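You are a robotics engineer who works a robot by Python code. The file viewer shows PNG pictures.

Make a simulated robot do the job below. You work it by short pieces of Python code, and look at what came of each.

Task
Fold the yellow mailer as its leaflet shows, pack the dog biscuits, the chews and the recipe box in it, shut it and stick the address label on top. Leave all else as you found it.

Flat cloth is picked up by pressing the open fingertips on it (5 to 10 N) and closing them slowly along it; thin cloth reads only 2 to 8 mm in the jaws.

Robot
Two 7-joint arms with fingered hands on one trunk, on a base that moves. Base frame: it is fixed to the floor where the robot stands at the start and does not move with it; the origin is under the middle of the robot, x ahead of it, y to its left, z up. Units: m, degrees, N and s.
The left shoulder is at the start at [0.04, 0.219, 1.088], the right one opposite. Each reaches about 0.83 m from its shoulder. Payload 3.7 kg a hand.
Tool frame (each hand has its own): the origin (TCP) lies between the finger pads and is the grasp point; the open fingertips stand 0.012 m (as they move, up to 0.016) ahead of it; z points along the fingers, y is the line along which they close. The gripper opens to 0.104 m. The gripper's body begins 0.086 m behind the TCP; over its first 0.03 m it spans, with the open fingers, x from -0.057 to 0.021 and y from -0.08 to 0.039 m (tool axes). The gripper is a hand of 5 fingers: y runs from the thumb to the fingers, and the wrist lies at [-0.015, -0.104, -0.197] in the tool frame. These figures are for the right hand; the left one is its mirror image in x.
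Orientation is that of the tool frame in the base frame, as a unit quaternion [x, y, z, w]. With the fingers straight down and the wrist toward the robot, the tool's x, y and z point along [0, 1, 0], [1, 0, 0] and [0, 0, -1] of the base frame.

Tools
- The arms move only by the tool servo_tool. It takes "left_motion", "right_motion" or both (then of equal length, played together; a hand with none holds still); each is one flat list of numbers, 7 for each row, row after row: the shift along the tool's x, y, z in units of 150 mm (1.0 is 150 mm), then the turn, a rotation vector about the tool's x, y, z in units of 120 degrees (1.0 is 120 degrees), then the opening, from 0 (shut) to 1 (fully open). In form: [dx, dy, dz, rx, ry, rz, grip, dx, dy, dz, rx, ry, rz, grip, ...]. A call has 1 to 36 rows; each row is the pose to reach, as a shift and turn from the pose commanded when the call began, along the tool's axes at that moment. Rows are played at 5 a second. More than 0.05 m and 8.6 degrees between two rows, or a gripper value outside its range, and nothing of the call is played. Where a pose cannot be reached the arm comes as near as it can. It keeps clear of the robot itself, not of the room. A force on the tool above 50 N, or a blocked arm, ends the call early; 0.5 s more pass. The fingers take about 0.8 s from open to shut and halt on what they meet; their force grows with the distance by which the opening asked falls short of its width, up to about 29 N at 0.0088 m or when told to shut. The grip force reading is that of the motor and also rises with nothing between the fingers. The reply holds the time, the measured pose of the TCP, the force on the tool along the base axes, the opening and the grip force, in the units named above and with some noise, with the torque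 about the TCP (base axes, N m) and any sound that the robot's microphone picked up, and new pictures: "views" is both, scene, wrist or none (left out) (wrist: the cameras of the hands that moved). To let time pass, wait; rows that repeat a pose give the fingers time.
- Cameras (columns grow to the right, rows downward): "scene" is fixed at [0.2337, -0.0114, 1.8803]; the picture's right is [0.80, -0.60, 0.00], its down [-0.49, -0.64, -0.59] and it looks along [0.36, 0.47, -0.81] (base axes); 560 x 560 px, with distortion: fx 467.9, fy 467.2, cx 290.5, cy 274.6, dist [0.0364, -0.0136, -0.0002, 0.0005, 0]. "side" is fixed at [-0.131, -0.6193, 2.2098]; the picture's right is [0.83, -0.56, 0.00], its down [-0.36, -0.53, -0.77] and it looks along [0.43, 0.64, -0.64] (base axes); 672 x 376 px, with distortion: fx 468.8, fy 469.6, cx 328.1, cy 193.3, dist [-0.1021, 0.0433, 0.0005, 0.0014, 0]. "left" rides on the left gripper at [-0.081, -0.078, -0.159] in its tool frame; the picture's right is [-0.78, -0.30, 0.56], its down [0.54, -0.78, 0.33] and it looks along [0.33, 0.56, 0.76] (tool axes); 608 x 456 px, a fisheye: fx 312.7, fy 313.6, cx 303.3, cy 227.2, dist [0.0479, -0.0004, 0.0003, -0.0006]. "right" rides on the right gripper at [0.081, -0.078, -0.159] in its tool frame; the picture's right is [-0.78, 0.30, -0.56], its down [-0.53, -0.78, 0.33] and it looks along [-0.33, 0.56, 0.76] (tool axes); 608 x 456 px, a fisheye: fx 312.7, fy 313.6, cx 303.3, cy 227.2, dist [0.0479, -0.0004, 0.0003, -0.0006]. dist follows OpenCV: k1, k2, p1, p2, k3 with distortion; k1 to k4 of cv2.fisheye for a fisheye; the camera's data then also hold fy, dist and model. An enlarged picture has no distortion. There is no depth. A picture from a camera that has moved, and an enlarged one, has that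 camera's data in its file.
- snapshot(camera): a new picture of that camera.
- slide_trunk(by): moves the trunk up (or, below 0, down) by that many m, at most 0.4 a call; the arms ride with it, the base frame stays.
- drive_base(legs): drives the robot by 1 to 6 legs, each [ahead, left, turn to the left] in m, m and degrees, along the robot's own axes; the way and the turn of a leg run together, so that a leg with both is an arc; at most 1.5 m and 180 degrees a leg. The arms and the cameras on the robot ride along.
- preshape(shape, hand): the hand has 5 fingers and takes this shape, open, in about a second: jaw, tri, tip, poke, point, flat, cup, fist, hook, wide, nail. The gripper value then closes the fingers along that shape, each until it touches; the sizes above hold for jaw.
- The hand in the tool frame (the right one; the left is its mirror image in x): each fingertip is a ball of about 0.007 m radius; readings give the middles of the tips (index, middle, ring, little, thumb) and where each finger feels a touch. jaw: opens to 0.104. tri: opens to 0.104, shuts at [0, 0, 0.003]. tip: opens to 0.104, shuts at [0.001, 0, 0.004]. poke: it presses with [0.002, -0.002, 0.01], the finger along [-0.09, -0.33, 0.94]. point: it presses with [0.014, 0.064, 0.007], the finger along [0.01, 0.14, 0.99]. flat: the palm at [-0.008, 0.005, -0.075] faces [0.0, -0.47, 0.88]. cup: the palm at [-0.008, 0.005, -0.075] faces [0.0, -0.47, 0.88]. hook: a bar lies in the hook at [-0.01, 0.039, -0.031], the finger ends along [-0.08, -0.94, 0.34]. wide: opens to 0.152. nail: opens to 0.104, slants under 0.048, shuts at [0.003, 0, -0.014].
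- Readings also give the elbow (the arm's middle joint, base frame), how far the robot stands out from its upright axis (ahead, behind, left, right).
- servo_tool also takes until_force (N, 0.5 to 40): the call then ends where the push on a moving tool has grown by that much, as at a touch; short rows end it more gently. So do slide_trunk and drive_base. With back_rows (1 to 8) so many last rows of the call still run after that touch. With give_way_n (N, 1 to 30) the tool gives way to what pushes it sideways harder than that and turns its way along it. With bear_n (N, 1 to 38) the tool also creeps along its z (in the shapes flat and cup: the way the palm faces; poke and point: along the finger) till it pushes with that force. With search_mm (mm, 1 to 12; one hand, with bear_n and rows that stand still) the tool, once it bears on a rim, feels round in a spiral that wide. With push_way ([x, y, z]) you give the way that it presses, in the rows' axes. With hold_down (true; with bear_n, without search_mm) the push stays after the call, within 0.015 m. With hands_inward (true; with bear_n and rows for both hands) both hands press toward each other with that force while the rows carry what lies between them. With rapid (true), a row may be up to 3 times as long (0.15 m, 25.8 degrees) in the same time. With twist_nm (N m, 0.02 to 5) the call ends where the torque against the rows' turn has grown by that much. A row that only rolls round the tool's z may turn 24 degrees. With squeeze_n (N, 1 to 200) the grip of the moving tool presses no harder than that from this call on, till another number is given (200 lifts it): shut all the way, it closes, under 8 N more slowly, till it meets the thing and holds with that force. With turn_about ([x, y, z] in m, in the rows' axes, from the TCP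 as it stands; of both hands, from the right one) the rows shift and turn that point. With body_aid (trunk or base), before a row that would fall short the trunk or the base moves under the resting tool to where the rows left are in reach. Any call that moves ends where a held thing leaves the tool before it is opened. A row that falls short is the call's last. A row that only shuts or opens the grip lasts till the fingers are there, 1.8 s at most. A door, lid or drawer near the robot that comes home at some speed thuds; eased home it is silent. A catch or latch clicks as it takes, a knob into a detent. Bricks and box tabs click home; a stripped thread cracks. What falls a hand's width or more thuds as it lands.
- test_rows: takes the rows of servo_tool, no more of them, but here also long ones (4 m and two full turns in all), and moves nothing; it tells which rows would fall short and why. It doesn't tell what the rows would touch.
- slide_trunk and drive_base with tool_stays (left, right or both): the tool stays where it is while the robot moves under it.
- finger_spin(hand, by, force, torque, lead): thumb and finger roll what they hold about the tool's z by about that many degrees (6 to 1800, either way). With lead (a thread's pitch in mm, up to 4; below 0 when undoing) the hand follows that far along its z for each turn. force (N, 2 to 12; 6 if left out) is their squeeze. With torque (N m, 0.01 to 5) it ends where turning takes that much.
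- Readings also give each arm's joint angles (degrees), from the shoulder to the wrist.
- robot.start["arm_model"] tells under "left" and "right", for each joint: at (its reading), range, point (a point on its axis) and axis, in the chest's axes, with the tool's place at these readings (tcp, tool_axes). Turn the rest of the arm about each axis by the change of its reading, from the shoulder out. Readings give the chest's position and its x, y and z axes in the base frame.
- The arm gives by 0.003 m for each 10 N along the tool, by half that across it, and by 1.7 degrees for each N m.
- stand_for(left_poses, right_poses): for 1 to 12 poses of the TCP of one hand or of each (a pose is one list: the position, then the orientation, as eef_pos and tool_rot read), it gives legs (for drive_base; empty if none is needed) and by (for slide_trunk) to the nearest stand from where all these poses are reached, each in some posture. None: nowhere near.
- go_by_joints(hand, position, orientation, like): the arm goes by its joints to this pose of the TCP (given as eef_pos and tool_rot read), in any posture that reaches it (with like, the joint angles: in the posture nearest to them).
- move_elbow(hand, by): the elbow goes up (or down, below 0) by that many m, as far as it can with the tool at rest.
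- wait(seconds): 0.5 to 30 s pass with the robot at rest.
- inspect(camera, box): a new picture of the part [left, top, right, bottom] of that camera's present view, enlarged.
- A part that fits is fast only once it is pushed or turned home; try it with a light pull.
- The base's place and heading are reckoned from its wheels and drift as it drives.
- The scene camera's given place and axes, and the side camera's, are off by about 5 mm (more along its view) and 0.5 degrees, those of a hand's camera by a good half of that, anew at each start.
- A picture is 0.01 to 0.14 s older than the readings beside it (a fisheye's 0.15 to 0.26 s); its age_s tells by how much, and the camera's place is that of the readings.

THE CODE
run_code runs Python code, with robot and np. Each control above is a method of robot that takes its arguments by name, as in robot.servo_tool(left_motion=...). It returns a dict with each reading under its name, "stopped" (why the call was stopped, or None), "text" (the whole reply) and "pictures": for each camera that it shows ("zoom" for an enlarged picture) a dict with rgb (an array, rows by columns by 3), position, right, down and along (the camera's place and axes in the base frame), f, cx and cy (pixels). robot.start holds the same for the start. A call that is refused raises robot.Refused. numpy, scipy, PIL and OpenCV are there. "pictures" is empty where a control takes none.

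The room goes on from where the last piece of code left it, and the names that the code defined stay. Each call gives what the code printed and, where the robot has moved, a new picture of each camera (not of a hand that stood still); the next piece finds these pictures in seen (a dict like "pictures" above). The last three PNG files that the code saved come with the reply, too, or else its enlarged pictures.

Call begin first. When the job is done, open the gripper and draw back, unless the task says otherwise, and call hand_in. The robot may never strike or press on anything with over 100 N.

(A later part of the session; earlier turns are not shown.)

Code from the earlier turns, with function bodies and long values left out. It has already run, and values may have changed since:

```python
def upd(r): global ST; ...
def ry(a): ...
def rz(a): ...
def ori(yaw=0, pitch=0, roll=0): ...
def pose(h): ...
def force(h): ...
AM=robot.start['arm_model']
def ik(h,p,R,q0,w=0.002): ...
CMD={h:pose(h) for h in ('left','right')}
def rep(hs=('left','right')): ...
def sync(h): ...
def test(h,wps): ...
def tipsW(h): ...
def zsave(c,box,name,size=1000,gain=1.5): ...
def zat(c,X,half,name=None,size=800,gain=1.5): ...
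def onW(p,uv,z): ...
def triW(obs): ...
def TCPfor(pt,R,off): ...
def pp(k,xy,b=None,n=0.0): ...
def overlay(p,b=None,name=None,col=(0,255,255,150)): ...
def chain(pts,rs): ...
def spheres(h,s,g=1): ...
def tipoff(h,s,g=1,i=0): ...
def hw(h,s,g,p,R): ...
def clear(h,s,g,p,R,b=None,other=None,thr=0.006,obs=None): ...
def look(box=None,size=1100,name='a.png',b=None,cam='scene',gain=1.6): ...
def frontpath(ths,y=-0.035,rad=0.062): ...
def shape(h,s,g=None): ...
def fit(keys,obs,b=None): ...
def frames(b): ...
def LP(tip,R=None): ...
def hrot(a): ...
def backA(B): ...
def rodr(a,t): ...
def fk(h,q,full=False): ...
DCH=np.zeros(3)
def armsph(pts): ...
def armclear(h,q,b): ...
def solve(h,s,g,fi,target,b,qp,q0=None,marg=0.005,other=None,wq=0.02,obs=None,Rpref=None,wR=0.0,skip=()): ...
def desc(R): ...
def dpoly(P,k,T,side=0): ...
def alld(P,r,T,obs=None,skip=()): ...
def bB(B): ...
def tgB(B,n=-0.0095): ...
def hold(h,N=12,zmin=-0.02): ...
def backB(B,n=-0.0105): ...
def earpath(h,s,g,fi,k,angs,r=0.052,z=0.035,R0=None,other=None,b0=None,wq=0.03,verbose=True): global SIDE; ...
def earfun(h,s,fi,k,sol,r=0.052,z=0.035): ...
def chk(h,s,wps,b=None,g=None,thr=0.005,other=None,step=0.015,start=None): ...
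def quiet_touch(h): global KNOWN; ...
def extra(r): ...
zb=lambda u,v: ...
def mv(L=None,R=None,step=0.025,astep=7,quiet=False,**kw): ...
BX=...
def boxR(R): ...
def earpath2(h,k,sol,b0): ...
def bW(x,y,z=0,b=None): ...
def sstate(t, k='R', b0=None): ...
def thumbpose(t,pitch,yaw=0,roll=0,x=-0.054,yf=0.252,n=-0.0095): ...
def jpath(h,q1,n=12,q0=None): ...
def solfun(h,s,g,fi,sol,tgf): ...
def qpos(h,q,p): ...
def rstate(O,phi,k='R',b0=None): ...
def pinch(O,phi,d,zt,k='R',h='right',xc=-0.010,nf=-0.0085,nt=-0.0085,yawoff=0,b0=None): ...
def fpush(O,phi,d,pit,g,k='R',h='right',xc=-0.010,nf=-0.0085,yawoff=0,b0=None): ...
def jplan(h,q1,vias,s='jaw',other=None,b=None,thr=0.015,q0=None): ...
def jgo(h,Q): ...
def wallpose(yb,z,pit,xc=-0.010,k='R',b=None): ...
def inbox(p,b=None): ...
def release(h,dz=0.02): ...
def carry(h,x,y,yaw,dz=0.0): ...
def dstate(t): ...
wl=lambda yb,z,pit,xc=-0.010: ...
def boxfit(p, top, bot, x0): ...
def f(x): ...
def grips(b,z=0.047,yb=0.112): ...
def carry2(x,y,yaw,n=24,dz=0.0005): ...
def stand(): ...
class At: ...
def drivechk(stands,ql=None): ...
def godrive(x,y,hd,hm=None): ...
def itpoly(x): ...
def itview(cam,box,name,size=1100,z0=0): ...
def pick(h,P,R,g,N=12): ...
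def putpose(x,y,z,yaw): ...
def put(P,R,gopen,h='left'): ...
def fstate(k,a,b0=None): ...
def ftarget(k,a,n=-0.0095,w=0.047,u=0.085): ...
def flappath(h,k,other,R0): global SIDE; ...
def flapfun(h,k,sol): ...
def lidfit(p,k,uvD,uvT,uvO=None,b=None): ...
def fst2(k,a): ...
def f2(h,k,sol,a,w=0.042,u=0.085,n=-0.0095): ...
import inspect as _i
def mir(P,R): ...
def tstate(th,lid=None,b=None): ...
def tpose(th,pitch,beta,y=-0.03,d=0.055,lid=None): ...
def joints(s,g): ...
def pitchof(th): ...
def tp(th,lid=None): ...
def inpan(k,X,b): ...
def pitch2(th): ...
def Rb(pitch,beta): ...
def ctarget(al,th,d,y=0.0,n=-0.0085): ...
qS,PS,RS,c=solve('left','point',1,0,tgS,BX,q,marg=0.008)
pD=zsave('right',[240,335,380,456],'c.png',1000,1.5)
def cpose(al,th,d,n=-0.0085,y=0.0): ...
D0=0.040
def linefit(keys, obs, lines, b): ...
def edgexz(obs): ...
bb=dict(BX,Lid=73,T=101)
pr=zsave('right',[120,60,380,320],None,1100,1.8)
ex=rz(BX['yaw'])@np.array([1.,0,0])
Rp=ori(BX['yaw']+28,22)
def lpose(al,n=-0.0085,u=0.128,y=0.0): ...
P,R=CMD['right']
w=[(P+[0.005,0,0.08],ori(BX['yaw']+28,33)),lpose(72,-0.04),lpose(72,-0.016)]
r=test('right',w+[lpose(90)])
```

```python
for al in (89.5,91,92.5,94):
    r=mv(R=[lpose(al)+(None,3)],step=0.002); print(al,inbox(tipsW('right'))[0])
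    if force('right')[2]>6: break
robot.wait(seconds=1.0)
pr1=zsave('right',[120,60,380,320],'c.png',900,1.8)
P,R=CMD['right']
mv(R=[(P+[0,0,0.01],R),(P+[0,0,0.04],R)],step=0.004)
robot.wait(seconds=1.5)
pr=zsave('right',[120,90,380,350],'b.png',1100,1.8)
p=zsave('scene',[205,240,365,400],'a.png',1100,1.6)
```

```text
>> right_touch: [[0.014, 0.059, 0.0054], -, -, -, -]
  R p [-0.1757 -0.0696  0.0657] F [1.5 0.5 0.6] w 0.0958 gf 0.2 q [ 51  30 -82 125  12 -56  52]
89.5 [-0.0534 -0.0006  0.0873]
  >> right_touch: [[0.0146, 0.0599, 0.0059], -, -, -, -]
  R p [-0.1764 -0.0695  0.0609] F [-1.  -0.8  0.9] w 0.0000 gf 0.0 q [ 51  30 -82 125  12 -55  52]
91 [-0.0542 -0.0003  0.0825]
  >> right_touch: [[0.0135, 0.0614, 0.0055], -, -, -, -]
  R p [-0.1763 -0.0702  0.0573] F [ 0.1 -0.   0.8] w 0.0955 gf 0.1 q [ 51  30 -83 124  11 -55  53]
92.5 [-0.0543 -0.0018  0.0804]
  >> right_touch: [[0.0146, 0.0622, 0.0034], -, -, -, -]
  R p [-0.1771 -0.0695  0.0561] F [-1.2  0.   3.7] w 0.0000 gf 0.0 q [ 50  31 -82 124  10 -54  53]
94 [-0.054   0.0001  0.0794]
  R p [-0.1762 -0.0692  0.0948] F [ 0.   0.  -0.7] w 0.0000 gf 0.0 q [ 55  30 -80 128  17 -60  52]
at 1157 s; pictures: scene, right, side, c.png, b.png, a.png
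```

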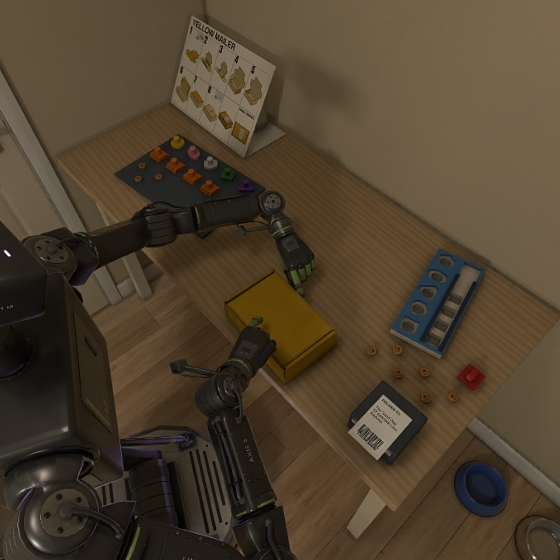

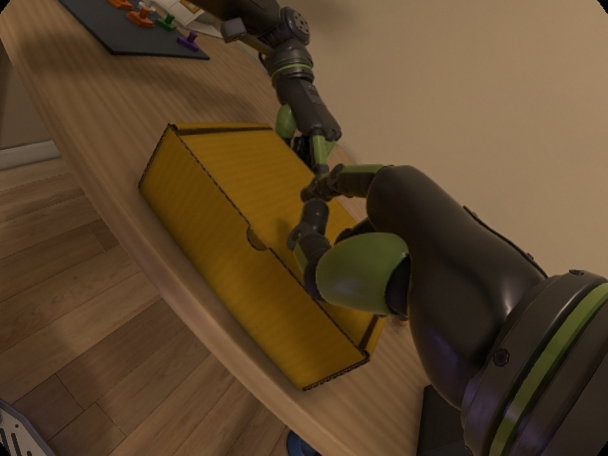

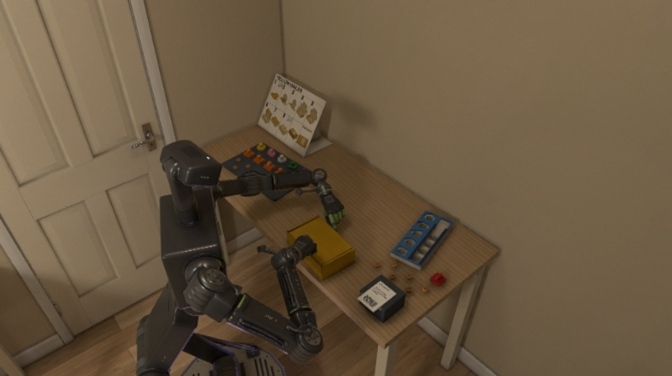

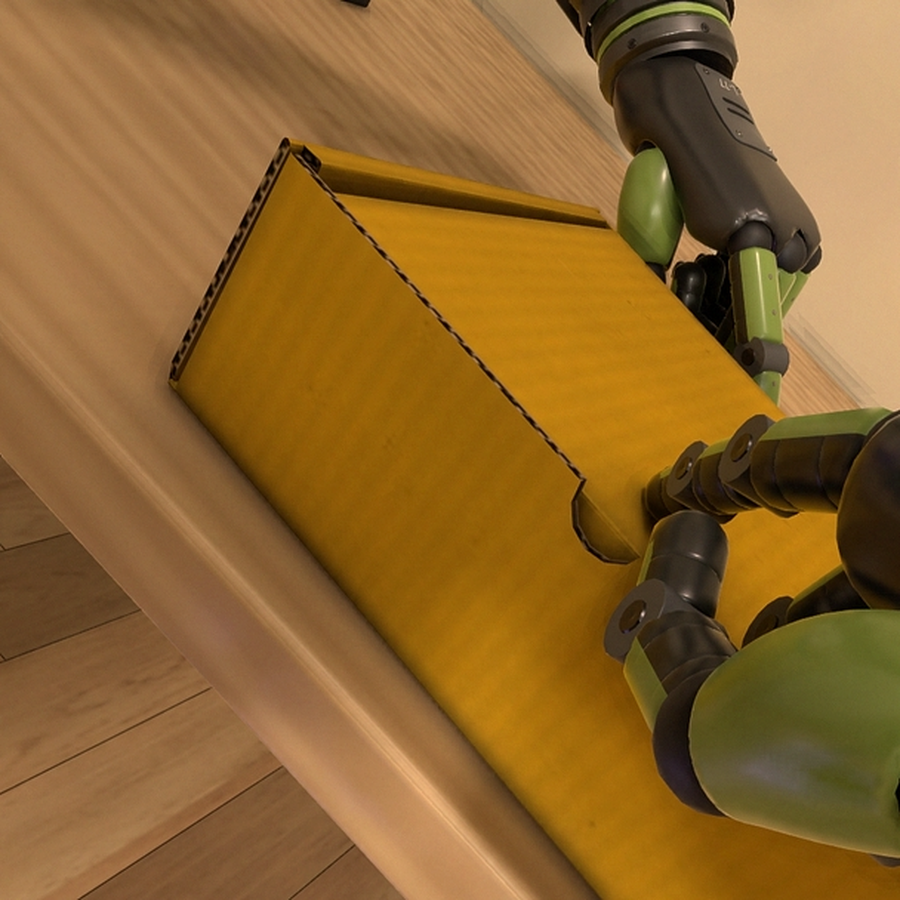

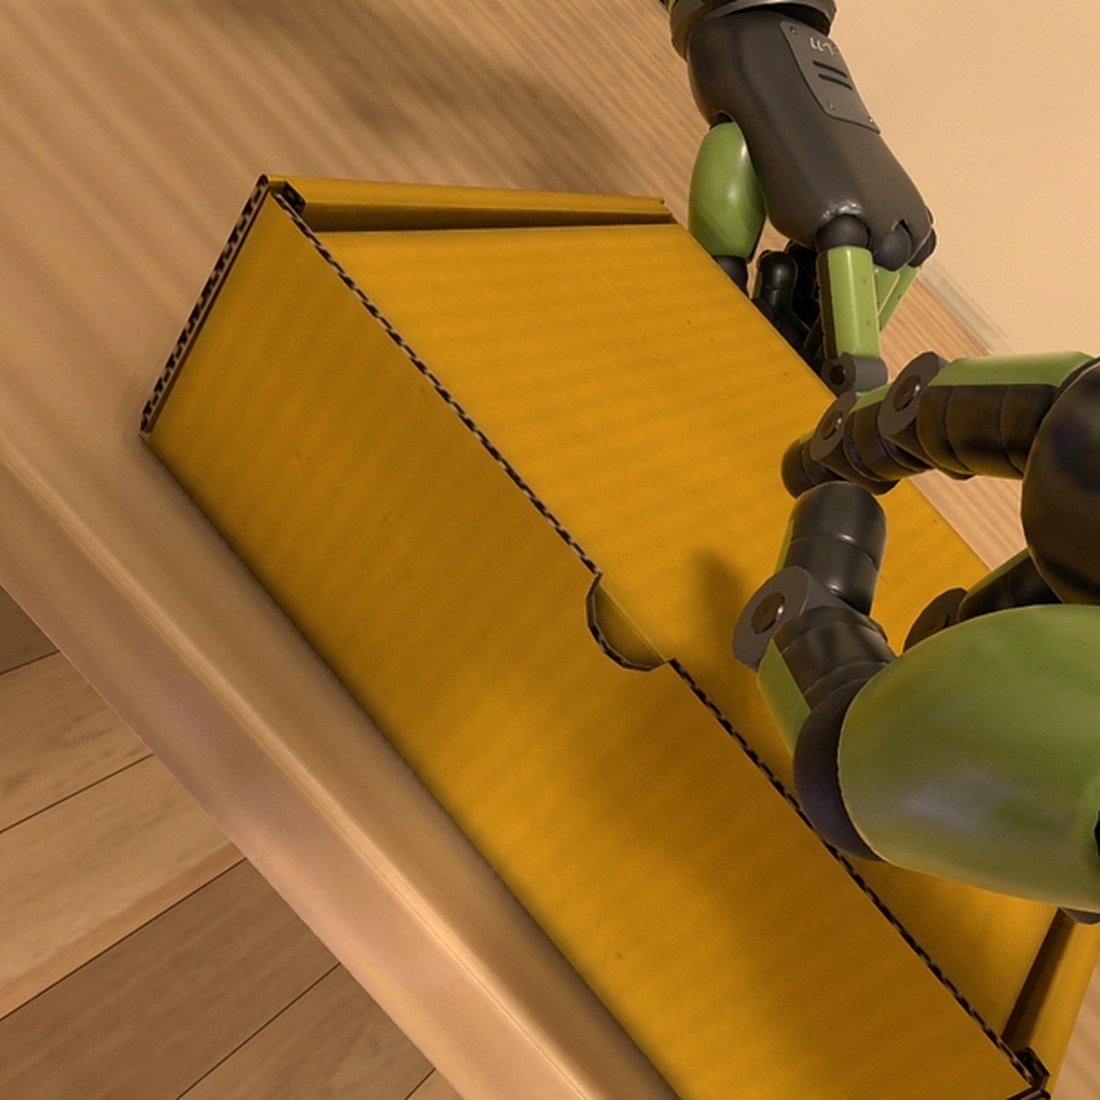

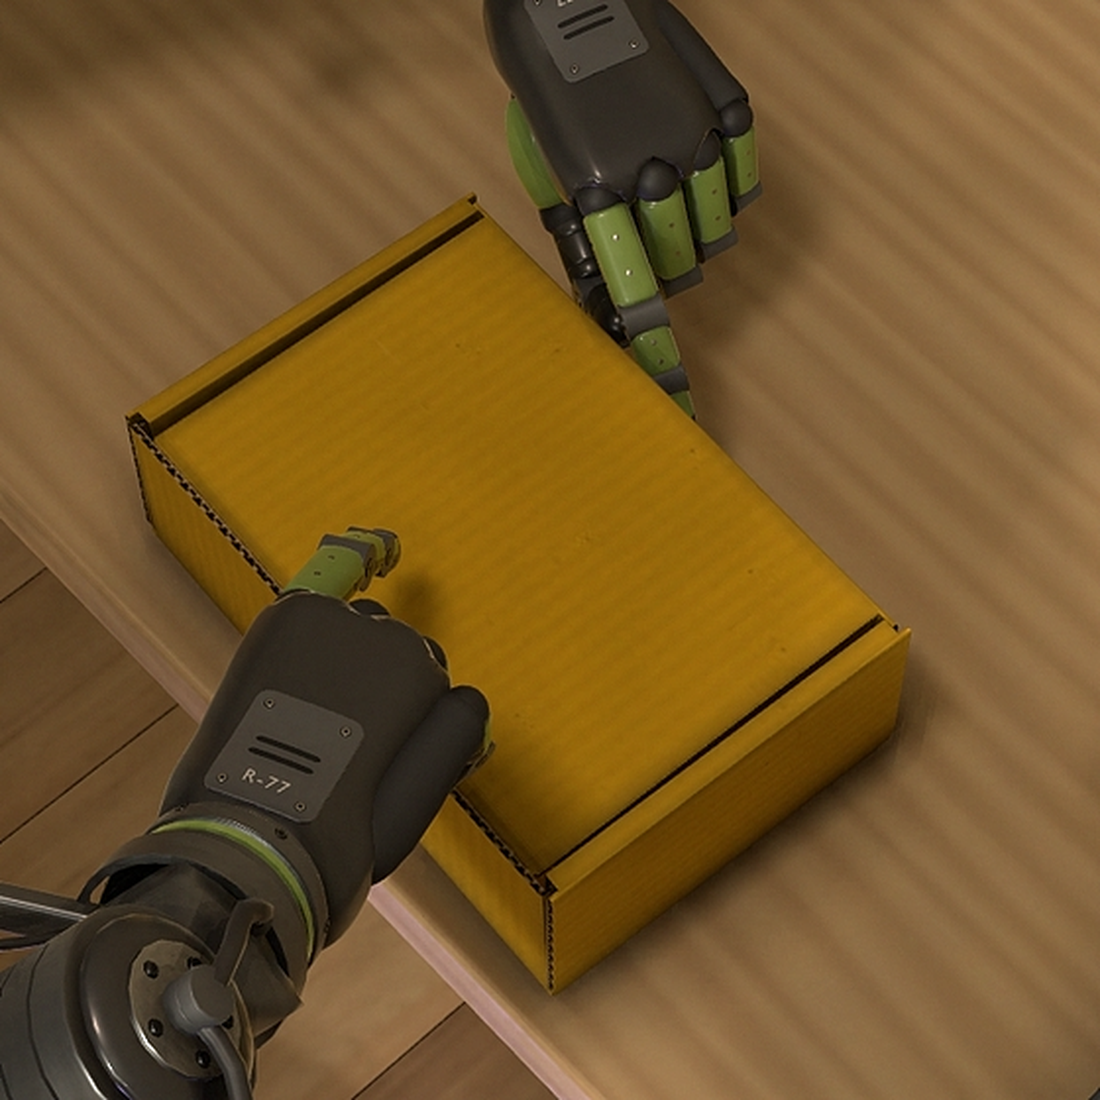

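```python
BX.update(Lid=91.7,T=89)
mv(L=[(PS+[0.02,0,0.005],RS),(PS+[0.025,0.10,0.03],RS),(PS+[0.0,0.21,0.09],RS)],R=[(CMD['right'][0]+[0,-0.02,0.06],None)],step=0.02)
robot.wait(seconds=0.5)
pk=zsave('scene',[225,117,256,148],'a.png',1000,1.5)
pS=zsave('scene',[335,375,430,470],'b.png',1000,1.5)
p=look(name='c.png',box=[205,240,365,400])
```

```text
L p [0.0402 0.2306 0.1151] F [ 0.3 -0.5 -0.6] w 0.0959 gf 0.1 q [  50   60  -34   50  125 -101  -99]
  R p [-0.175  -0.0886  0.1553] F [ 0.4  0.7 -0.2] w 0.0000 gf 0.1 q [ 64  33 -75 132  30 -63  51]
at 1161 s; pictures: scene, right, left, side, a.png, b.png, c.png
```

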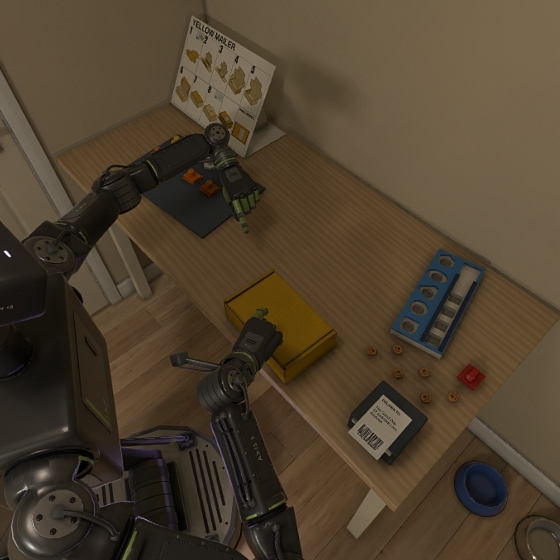

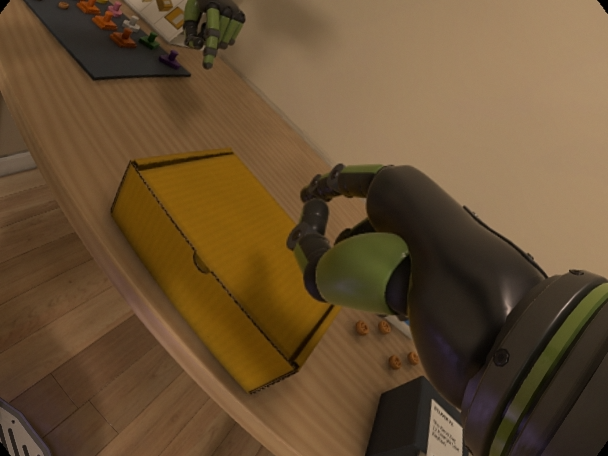

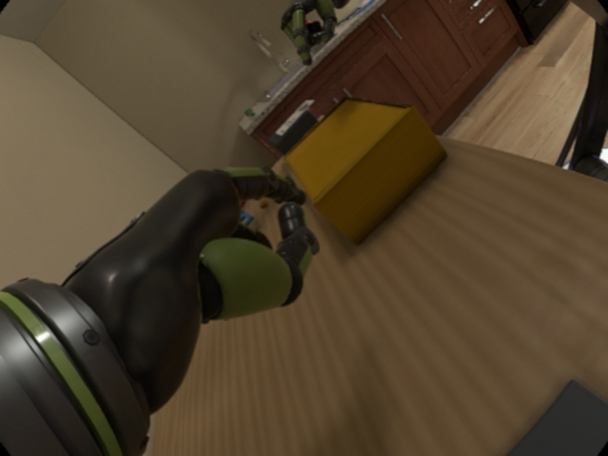

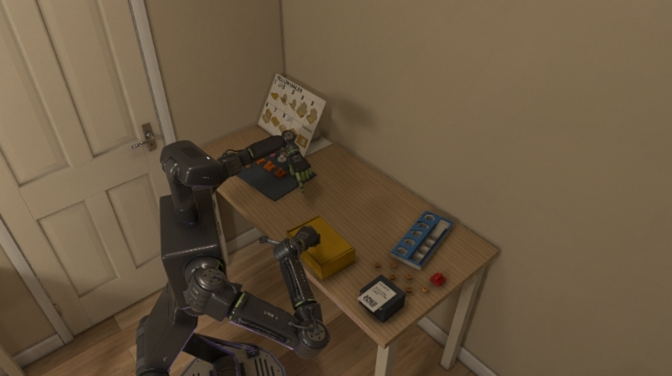

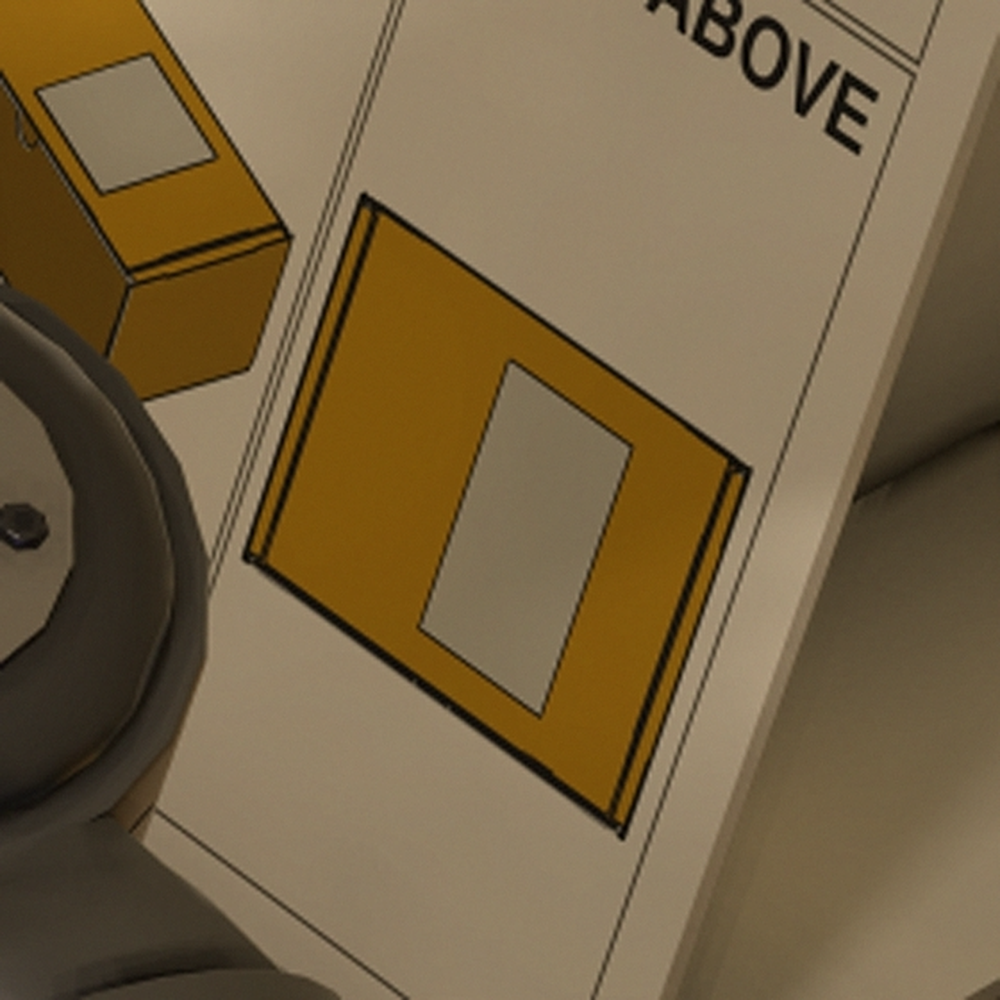

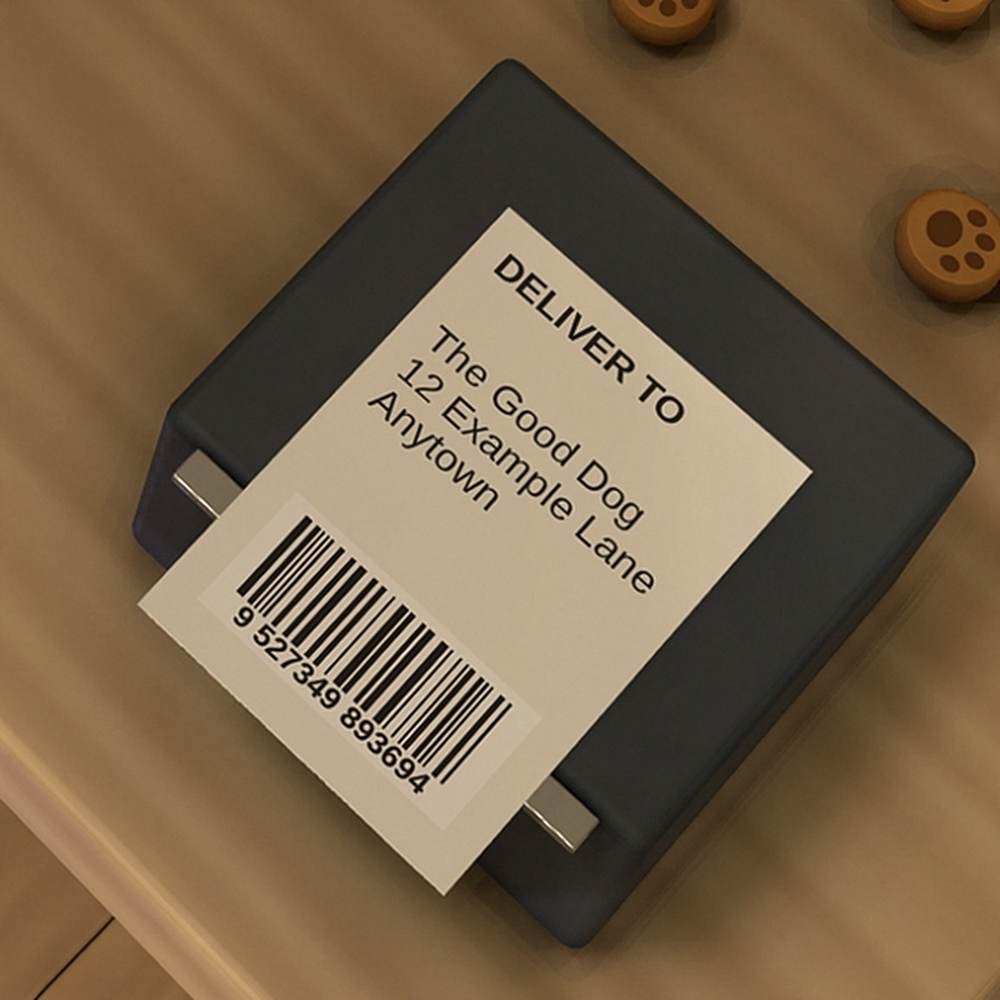

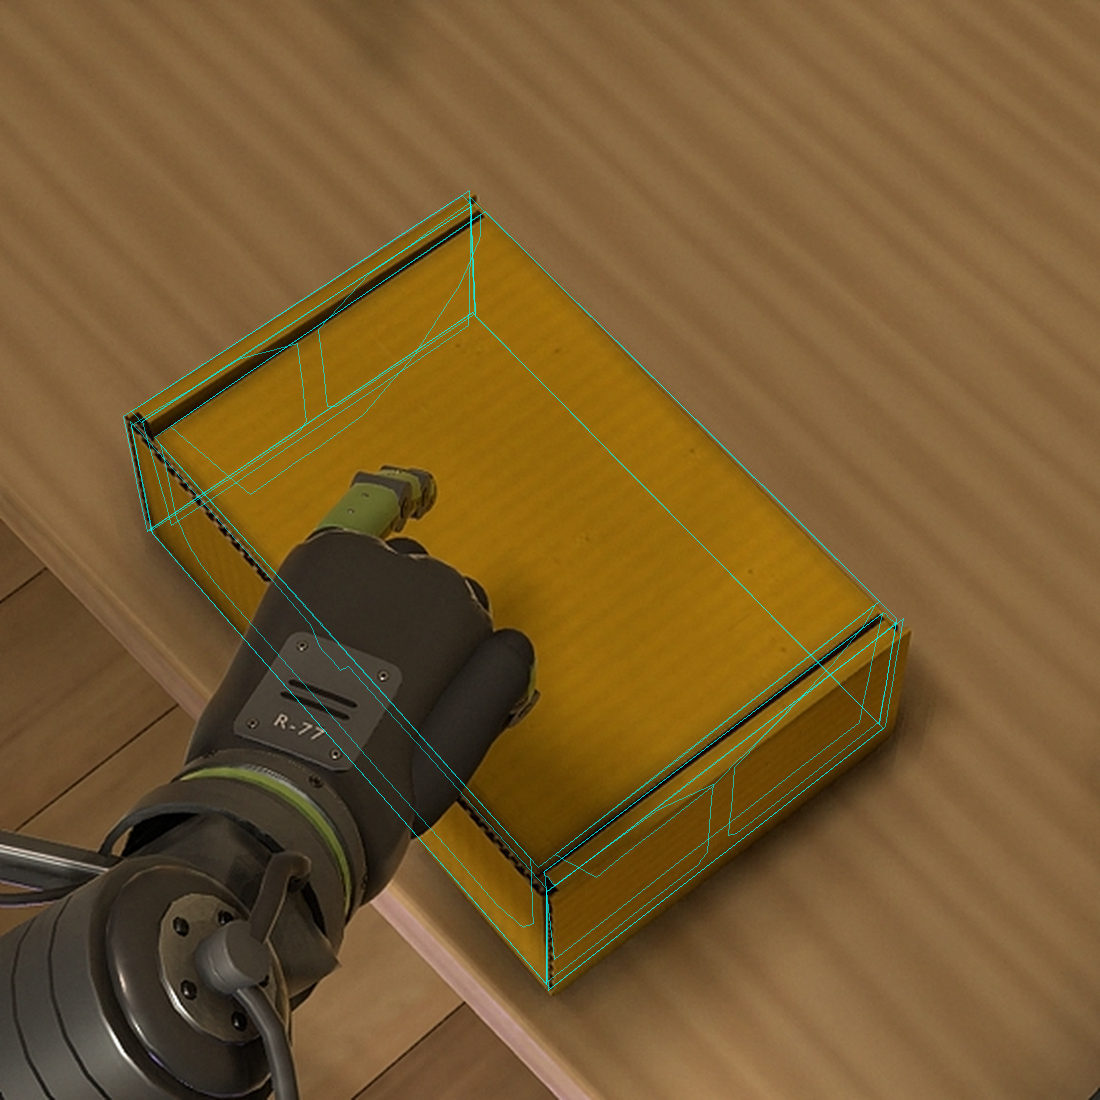

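```python
import cv2
Hm=cv2.getPerspectiveTransform(np.float32([(363,194),(750,467),(624,838),(245,556)]),np.float32([(0.0785,0.119),(0.0785,-0.119),(-0.0785,-0.119),(-0.0785,0.119)]))
Lc=cv2.perspectiveTransform(np.float32([[(510,360),(632,447),(542,717),(418,626)]]),Hm)[0]; print(Lc,Lc.mean(0))
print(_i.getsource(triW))
cs={'NL':((138,604),(272,751)),'NR':((444,894),(765,733)),'FL':((509,208),(293,241)),'FR':((812,471),(649,234))}
LB={}
for k,(a,b_) in cs.items():
    o=triW([(pS,a),(pD,b_)]); print(k,o, onW(pS,a,0.073), onW(pD,b_,0.073))
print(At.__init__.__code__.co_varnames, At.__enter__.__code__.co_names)
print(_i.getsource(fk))
```

```text
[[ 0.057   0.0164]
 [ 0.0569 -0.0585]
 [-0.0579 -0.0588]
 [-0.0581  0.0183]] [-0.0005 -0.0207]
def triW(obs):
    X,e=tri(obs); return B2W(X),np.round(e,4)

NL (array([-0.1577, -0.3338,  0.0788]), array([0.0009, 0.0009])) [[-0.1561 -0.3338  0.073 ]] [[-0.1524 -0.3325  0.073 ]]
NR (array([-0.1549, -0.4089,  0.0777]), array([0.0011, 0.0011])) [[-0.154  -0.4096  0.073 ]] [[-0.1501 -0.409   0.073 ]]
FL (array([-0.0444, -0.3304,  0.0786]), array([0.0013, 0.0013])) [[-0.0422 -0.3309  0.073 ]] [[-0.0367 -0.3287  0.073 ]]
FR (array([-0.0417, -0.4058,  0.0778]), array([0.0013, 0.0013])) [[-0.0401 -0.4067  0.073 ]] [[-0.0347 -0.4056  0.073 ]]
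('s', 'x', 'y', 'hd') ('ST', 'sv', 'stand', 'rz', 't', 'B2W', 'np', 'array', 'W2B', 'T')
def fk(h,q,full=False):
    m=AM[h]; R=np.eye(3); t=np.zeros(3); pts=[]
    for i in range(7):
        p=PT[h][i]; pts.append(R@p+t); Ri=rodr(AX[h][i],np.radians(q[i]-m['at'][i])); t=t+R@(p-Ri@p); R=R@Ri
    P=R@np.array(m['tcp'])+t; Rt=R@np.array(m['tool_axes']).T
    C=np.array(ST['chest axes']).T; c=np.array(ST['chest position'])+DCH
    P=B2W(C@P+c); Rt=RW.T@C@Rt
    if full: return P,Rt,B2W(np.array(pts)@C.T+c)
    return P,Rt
at 1161 s; pictures: none, as the robot has not moved
```

```python
LY=1.5; LN=np.array([-0.156,-0.3715,0.075])
def lpick(psi,ins=0.010,back=0.0):
    R=ori(LY+psi,90); return TCPfor(LN+rz(LY)@np.array([ins-back,0,0]),R,[0,0,0.003]),R
def lplace(psi,tilt,h=0.0,ins=0.010):
    Rl_=rz(BX['yaw'])@ry(tilt); far=bW(0.057,-0.0207,0.0785+h); R=Rl_@ori(psi,90)
    return TCPfor(far+Rl_@np.array([-0.114+ins,0,0]),R,[0,0,0.003]),R
print(DCH, lplace(20,18))
rg=np.array(AM['right']['range'])
for st in ((-0.66,-0.08,0),(-0.64,-0.10,-10),(-0.70,-0.12,0)):
  for dz in (0,-0.15):
    for psi in (0,25):
      with At(*st):
        DCH[2]+=dz; out=[]
        for P,R in (lpick(psi,back=0.05),lpick(psi),lplace(psi,18)):
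            best=None
            for q0 in ([20,30,-40,100,-90,-50,110],[10,20,-10,90,0,50,0],[20,30,-40,100,60,50,-50]):
                q,e1,e2=ik('right',P,R,q0); m=np.minimum(q-rg[:,0],rg[:,1]-q).min()
                if e1<0.001 and e2<1 and (best is None): best=(q.round(),round(m),armclear('right',q,BX)[2])
            out.append(best)
        DCH[2]-=dz
      print(st,dz,psi,*out)
```

```text
[0. 0. 0.] (array([-0.1213, -0.0541,  0.1135]), array([[-0.2706,  0.3085,  0.9119],
       [ 0.9569, -0.0178,  0.2899],
       [ 0.1057,  0.9511, -0.2904]]))
(-0.66, -0.08, 0) 0 0 (array([   3.,   51.,  -50.,   93., -112.,  -77.,  148.]), 24, 172) (array([  10.,   46.,  -51.,   86., -111.,  -72.,  151.]), 21, 122) (array([ 16.,   2., -53.,  91., -93., -57.,  92.]), 25, 134)
(-0.66, -0.08, 0) 0 25 (array([-9., 34., -8., 82., 12., 62., 26.]), 53, 144) (array([  1.,  32., -11.,  73.,  10.,  61.,  28.]), 54, 94) (array([ 20.,  17., -56.,  96., -91., -40., 117.]), 40, 114)
(-0.66, -0.08, 0) -0.15 0 (array([ -2.,  65., -35., 122., -95., -65., 133.]), 22, 172) (array([  6.,  58., -34., 114., -95., -57., 134.]), 30, 122) (array([ 29.,   0., -53., 109., -68., -63.,  61.]), 23, 134)
(-0.66, -0.08, 0) -0.15 25 (array([  56.,   80., -100.,  111., -104.,  -76.,  169.]), 3, 145) (array([ -3.,  42.,  -2., 102.,  19.,  36.,  29.]), 42, 94) (array([ 36.,  20., -57., 116., -52., -48.,  83.]), 28, 114)
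(-0.64, -0.1, -10) 0 0 (array([  11.,   43.,  -58.,   92., -116.,  -70.,  148.]), 24, 172) (array([  18.,   38.,  -59.,   84., -115.,  -68.,  151.]), 21, 122) (array([ 17.,  -7., -60.,  84., -97., -54.,  94.]), 16, 134)
(-0.64, -0.1, -10) 0 25 (array([  61.,   46., -128.,   82.,  -98.,  -97.,  169.]), 3, 145) (array([  9.,  27., -22.,  72.,   5.,  59.,  29.]), 50, 94) (array([ 23.,   7., -63.,  90., -94., -37., 118.]), 30, 114)
(-0.64, -0.1, -10) -0.15 0 (array([  9.,  52., -42., 120., -99., -53., 130.]), 24, 172) (array([ 17.,  46., -44., 112., -99., -48., 131.]), 32, 122) (array([ 27., -10., -59., 102., -71., -58.,  62.]), 13, 134)
(-0.64, -0.1, -10) -0.15 25 (array([  42.,   68.,  -78.,  110., -110.,  -62.,  169.]), 3, 144) (array([  70.,   60., -108.,  101.,  -99.,  -70.,  169.]), 3, 95) (array([ 38.,   8., -63., 110., -53., -45.,  82.]), 31, 114)
(-0.7, -0.12, 0) 0 0 (array([  10.,   43.,  -52.,   89., -112.,  -72.,  145.]), 27, 172) (array([  17.,   39.,  -53.,   80., -112.,  -69.,  149.]), 23, 122) (array([ 23.,  -6., -53.,  77., -94., -57.,  96.]), 17, 134)
(-0.7, -0.12, 0) 0 25 (array([  55.,   51., -119.,   79.,  -96.,  -96.,  169.]), 3, 145) (array([  9.,  27., -15.,  69.,   8.,  58.,  27.]), 50, 94) (array([ 27.,   9., -57.,  84., -93., -39., 121.]), 32, 114)
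(-0.7, -0.12, 0) -0.15 0 (array([  6.,  53., -36., 118., -95., -56., 126.]), 26, 172) (array([ 15.,  48., -38., 108., -95., -51., 129.]), 36, 122) (array([ 33.,  -7., -51.,  95., -71., -59.,  66.]), 16, 134)
(-0.7, -0.12, 0) -0.15 25 (array([  18.,   67.,  -49.,  108., -112.,  -56.,  169.]), 3, 144) (array([  51.,   65.,  -84.,   98., -102.,  -64.,  169.]), 3, 95) (array([ 40.,  12., -56., 103., -54., -44.,  85.]), 35, 114)
at 1161 s; pictures: none, as the robot has not moved
```

```python
w=[(np.array([-0.06,0.16,0.25]),ori(-70,15))]
chk('left','point',w,thr=0.03); r=test('left',w)
w2=[(CMD['right'][0]+[0.02,-0.06,0.09],None)]
r2=test('right',w2)
assert 'every row' in r['text'] and 'every row' in r2['text']
mv(L=w,R=w2)
drivechk([(-0.558,0.022,0),(-0.68,-0.10,0)])
godrive(-0.68,-0.10,0,0)
r=upd(robot.slide_trunk(by=-0.10)); extra(r); sync('left'); sync('right'); rep()
```

```text
chk []
  >> every row is in reach
  >> left fingertips at the last pose, as now bent (base frame): [[0.57, 0.599, 1.115], [0.554, 0.683, 1.152], [0.567, 0.693, 1.157], [0.577, 0.7, 1.161], [0.551, 0.632, 1.133]]
  >> every row is in reach
  >> right fingertips at the last pose, as now bent (base frame): [[0.536, 0.382, 1.118], [0.475, 0.317, 1.145], [0.478, 0.302, 1.149], [0.483, 0.291, 1.153], [0.5, 0.365, 1.131]]
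  L p [-0.0588  0.1587  0.2472] F [ 0.2 -0.7  0.4] w 0.0959 gf 0.1 q [ 29 102 -25 117 131 -44 -38]
  R p [-0.1552 -0.1504  0.2442] F [ 0.3 -0.3 -0.2] w 0.0000 gf 0.1 q [ 77  41 -68 127  54 -59  41]
drive [(191, ('right', 'disp'), 0), (347, ('left', 'pieces'), 7), (371, ('left', 'table'), 7)]
stand [-0.682 -0.102  0.6  ] None
  L p [-0.2802  0.2245  0.2479] F [-0.2  1.3  0.1] w 0.0959 gf 0.2 q [ 29 102 -25 117 131 -44 -38]
  R p [-0.2427 -0.0968  0.244 ] F [ 0.  -0.5  0.3] w 0.0000 gf 0.0 q [ 77  41 -68 127  54 -59  41]
  L p [-0.2801  0.2261  0.1469] F [-0.3 -0.5  0.4] w 0.0959 gf 0.1 q [ 28 102 -24 116 131 -44 -38]
  R p [-0.2427 -0.0957  0.1451] F [-0.6  0.4  0.2] w 0.0000 gf 0.1 q [ 77  41 -68 127  54 -59  41]
at 1169 s; pictures: scene, right, left, side
```

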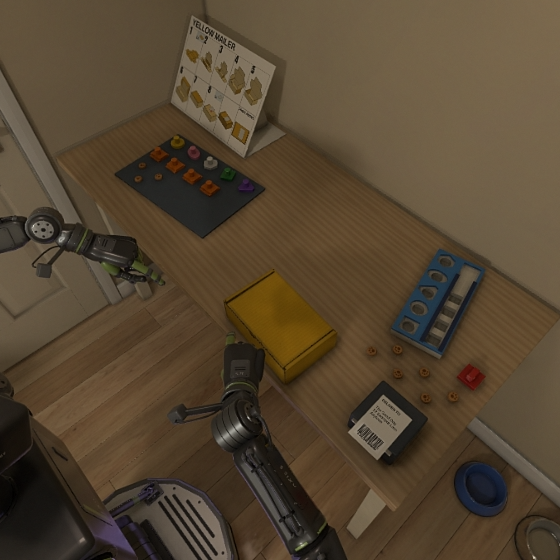

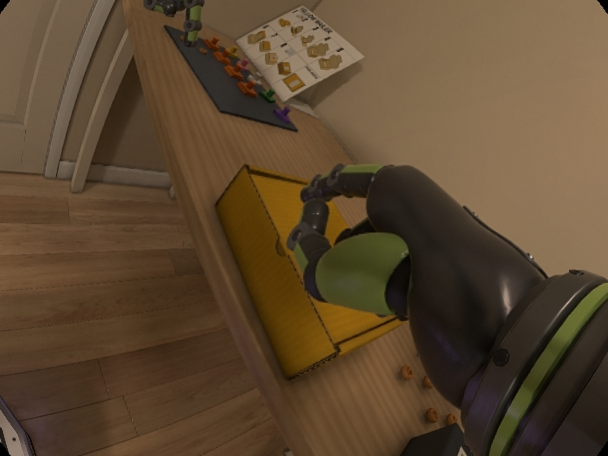

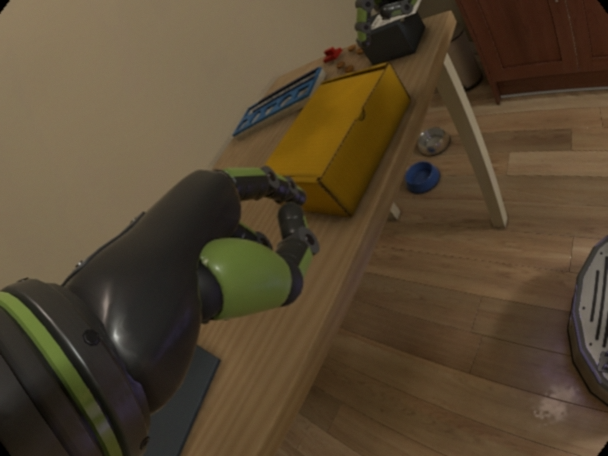

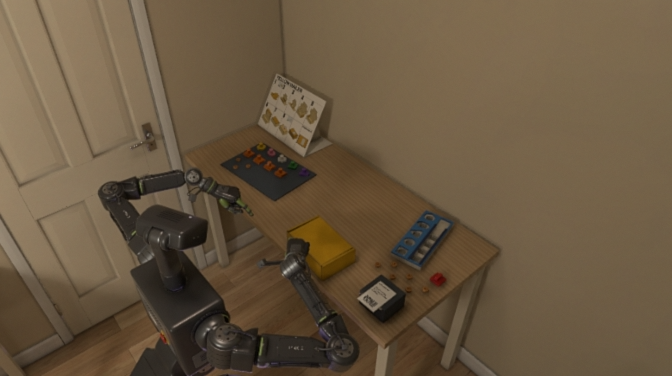

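```python
shape('right','tri',0.35)
PSI=5
Pk,Rk=lpick(PSI)
P1=Pk+[-0.04,0,0.11]; R1=ori(LY+PSI,60)
q1,e1,e2=ik('right',P1,R1,[30,50,-45,115,-50,-55,110]); print(q1.round(),e1,e2)
q2,e1,e2=ik('right',Pk+[-0.045,0,0],Rk,[8,50,-42,105,-100,-58,135]); print(q2.round(),e1,e2)
QR=jplan('right',q1,[(-0.18,-0.17,0.18),(-0.17,-0.27,0.19)],s='tri',thr=0.03)
```

```text
[ 31.  84. -44. 138. -26. -48. 102.] 5.10123085559045e-06 0.0027682283322881
[   5.   57.  -42.  109. -105.  -63.  143.] 1.2593075620393185e-06 0.0005536178374659051
[ 66.  51. -60. 131.  27. -55.  61.] [-0.18 -0.17  0.18]
[ 50.  65. -52. 136.   1. -52.  82.] [-0.17 -0.27  0.19]
[ 31.  84. -44. 138. -26. -48. 102.] [-0.189  -0.3716  0.185 ]
z 0.148 0.19 arm ('disp', 0, 220)
chk []
at 1173 s; pictures: scene, right, side
```

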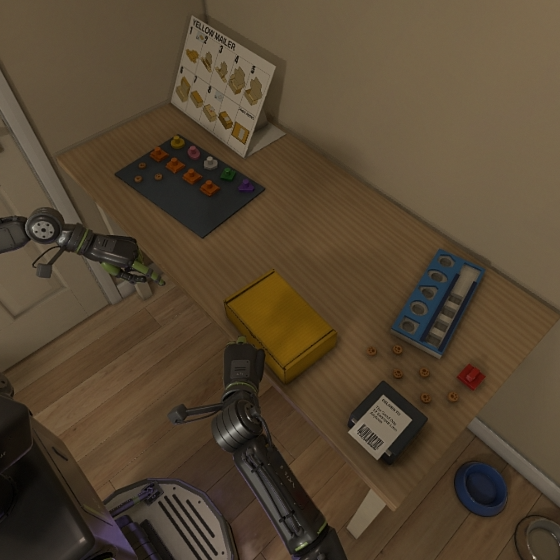

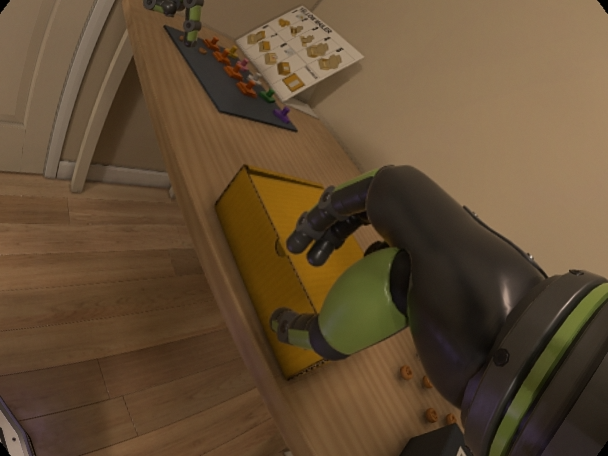

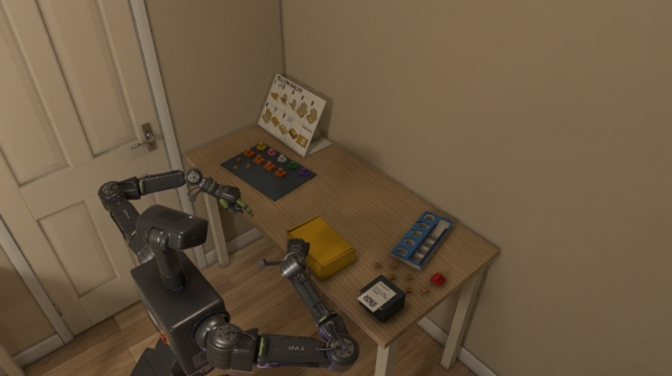

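```python
P1=Pk+[0.0,0.0,0.11]; R1=ori(LY+PSI,50)
q1,e1,e2=ik('right',P1,R1,[35,70,-45,125,-10,-50,90]); print(q1.round())
QR=jplan('right',q1,[(-0.18,-0.17,0.18),(-0.15,-0.27,0.19)],s='tri',thr=0.03)
jgo('right',QR); robot.wait(seconds=0.5)
pA=zat('right',LN+[0.04,0,0],0.09,'a.png')
w=[(Pk+[-0.02,0,0.075],ori(LY+PSI,72)),(Pk+[-0.045,0,0.035],ori(LY+PSI,84)),(Pk+[-0.045,0,0],Rk)]
chk('right','tri',w,thr=0.02); r=test('right',w+[(Pk,Rk)])
```

```text
[ 44.  76. -44. 131.   4. -45.  77.]
[ 69.  51. -60. 128.  38. -54.  53.] [-0.18 -0.17  0.18]
[ 58.  63. -52. 130.  21. -50.  65.] [-0.15 -0.27  0.19]
[ 44.  76. -44. 131.   4. -45.  77.] [-0.149  -0.3716  0.185 ]
z 0.149 0.19 arm ('disp', 7, 215)
chk []
  R p [-0.1801 -0.1708  0.1798] F [ 0.6 -0.7  0. ] w 0.0359 gf 0.1 q [ 76  53 -68 129  37 -52  58]
  R p [-0.148  -0.2695  0.1921] F [ 0.6 -0.1 -0.5] w 0.0359 gf 0.1 q [ 65  65 -60 130  20 -49  70]
  R p [-0.1487 -0.3725  0.1862] F [-0.7  0.3 -0.2] w 0.0359 gf 0.1 q [ 54  78 -55 131   3 -45  81]
chk []
  >> every row is in reach
  >> right fingertips at the last pose, as now bent (base frame): [[0.528, 0.131, 0.95], [0.532, 0.114, 0.95], [0.479, 0.085, 0.918], [0.474, 0.073, 0.917], [0.529, 0.122, 0.899]]
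at 1177 s; pictures: scene, right, side, a.png
```

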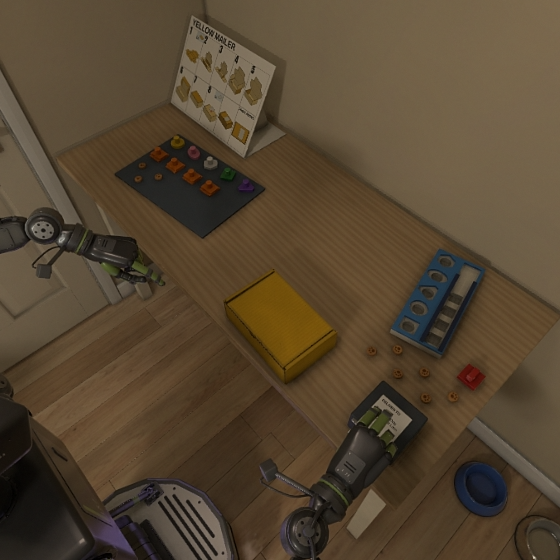

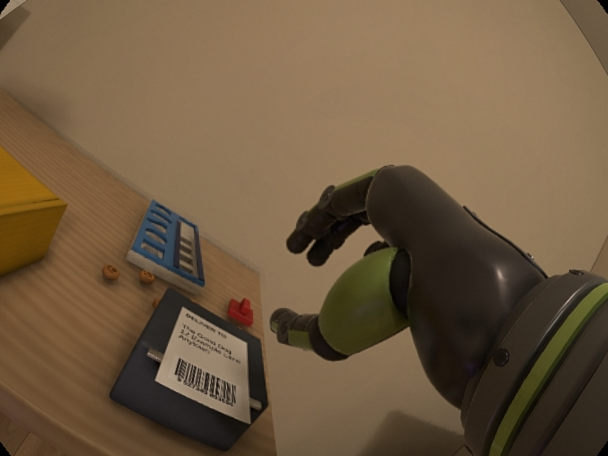

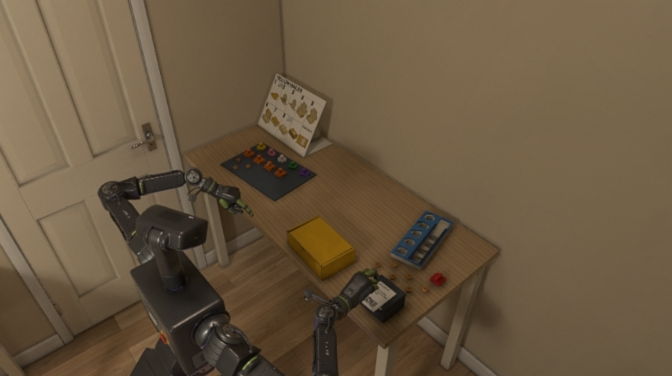

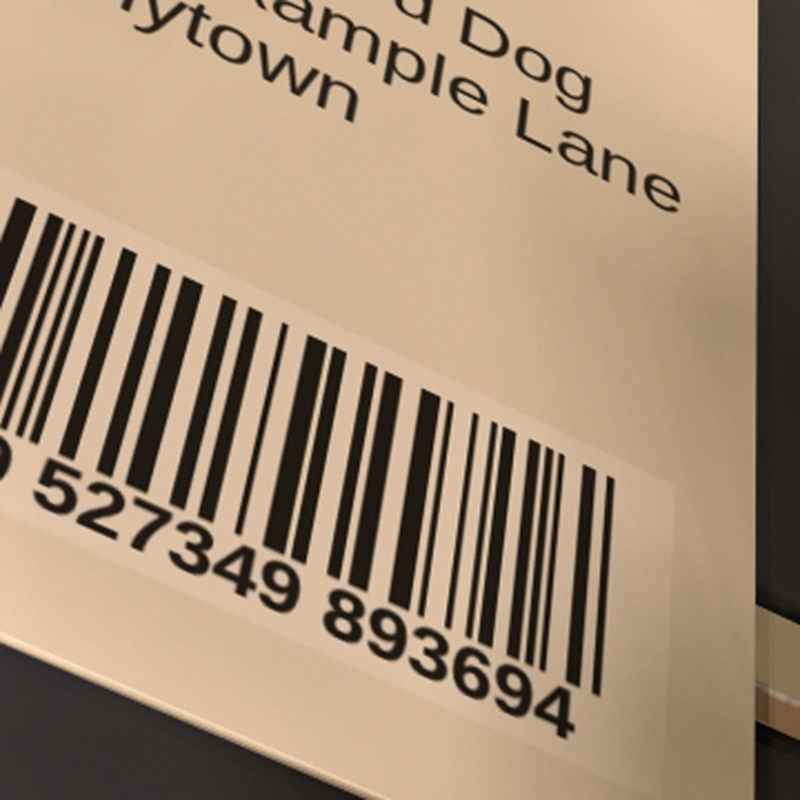

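```python
pA=zsave('right',[130,290,280,440],'a.png',1000,1.4)
mv(R=w,step=0.015); robot.wait(seconds=0.6)
pB=zsave('right',[200,190,400,390],'b.png',1000,1.6)
pS=zsave('scene',[325,385,420,480],'c.png',1000,1.5)
```

```text
R p [-0.1928 -0.3724  0.0743] F [ 1.   0.6 -0.1] w 0.0359 gf 0.0 q [ 17  62 -59 109 -98 -71 141]
at 1181 s; pictures: scene, right, side, a.png, b.png, c.png
```

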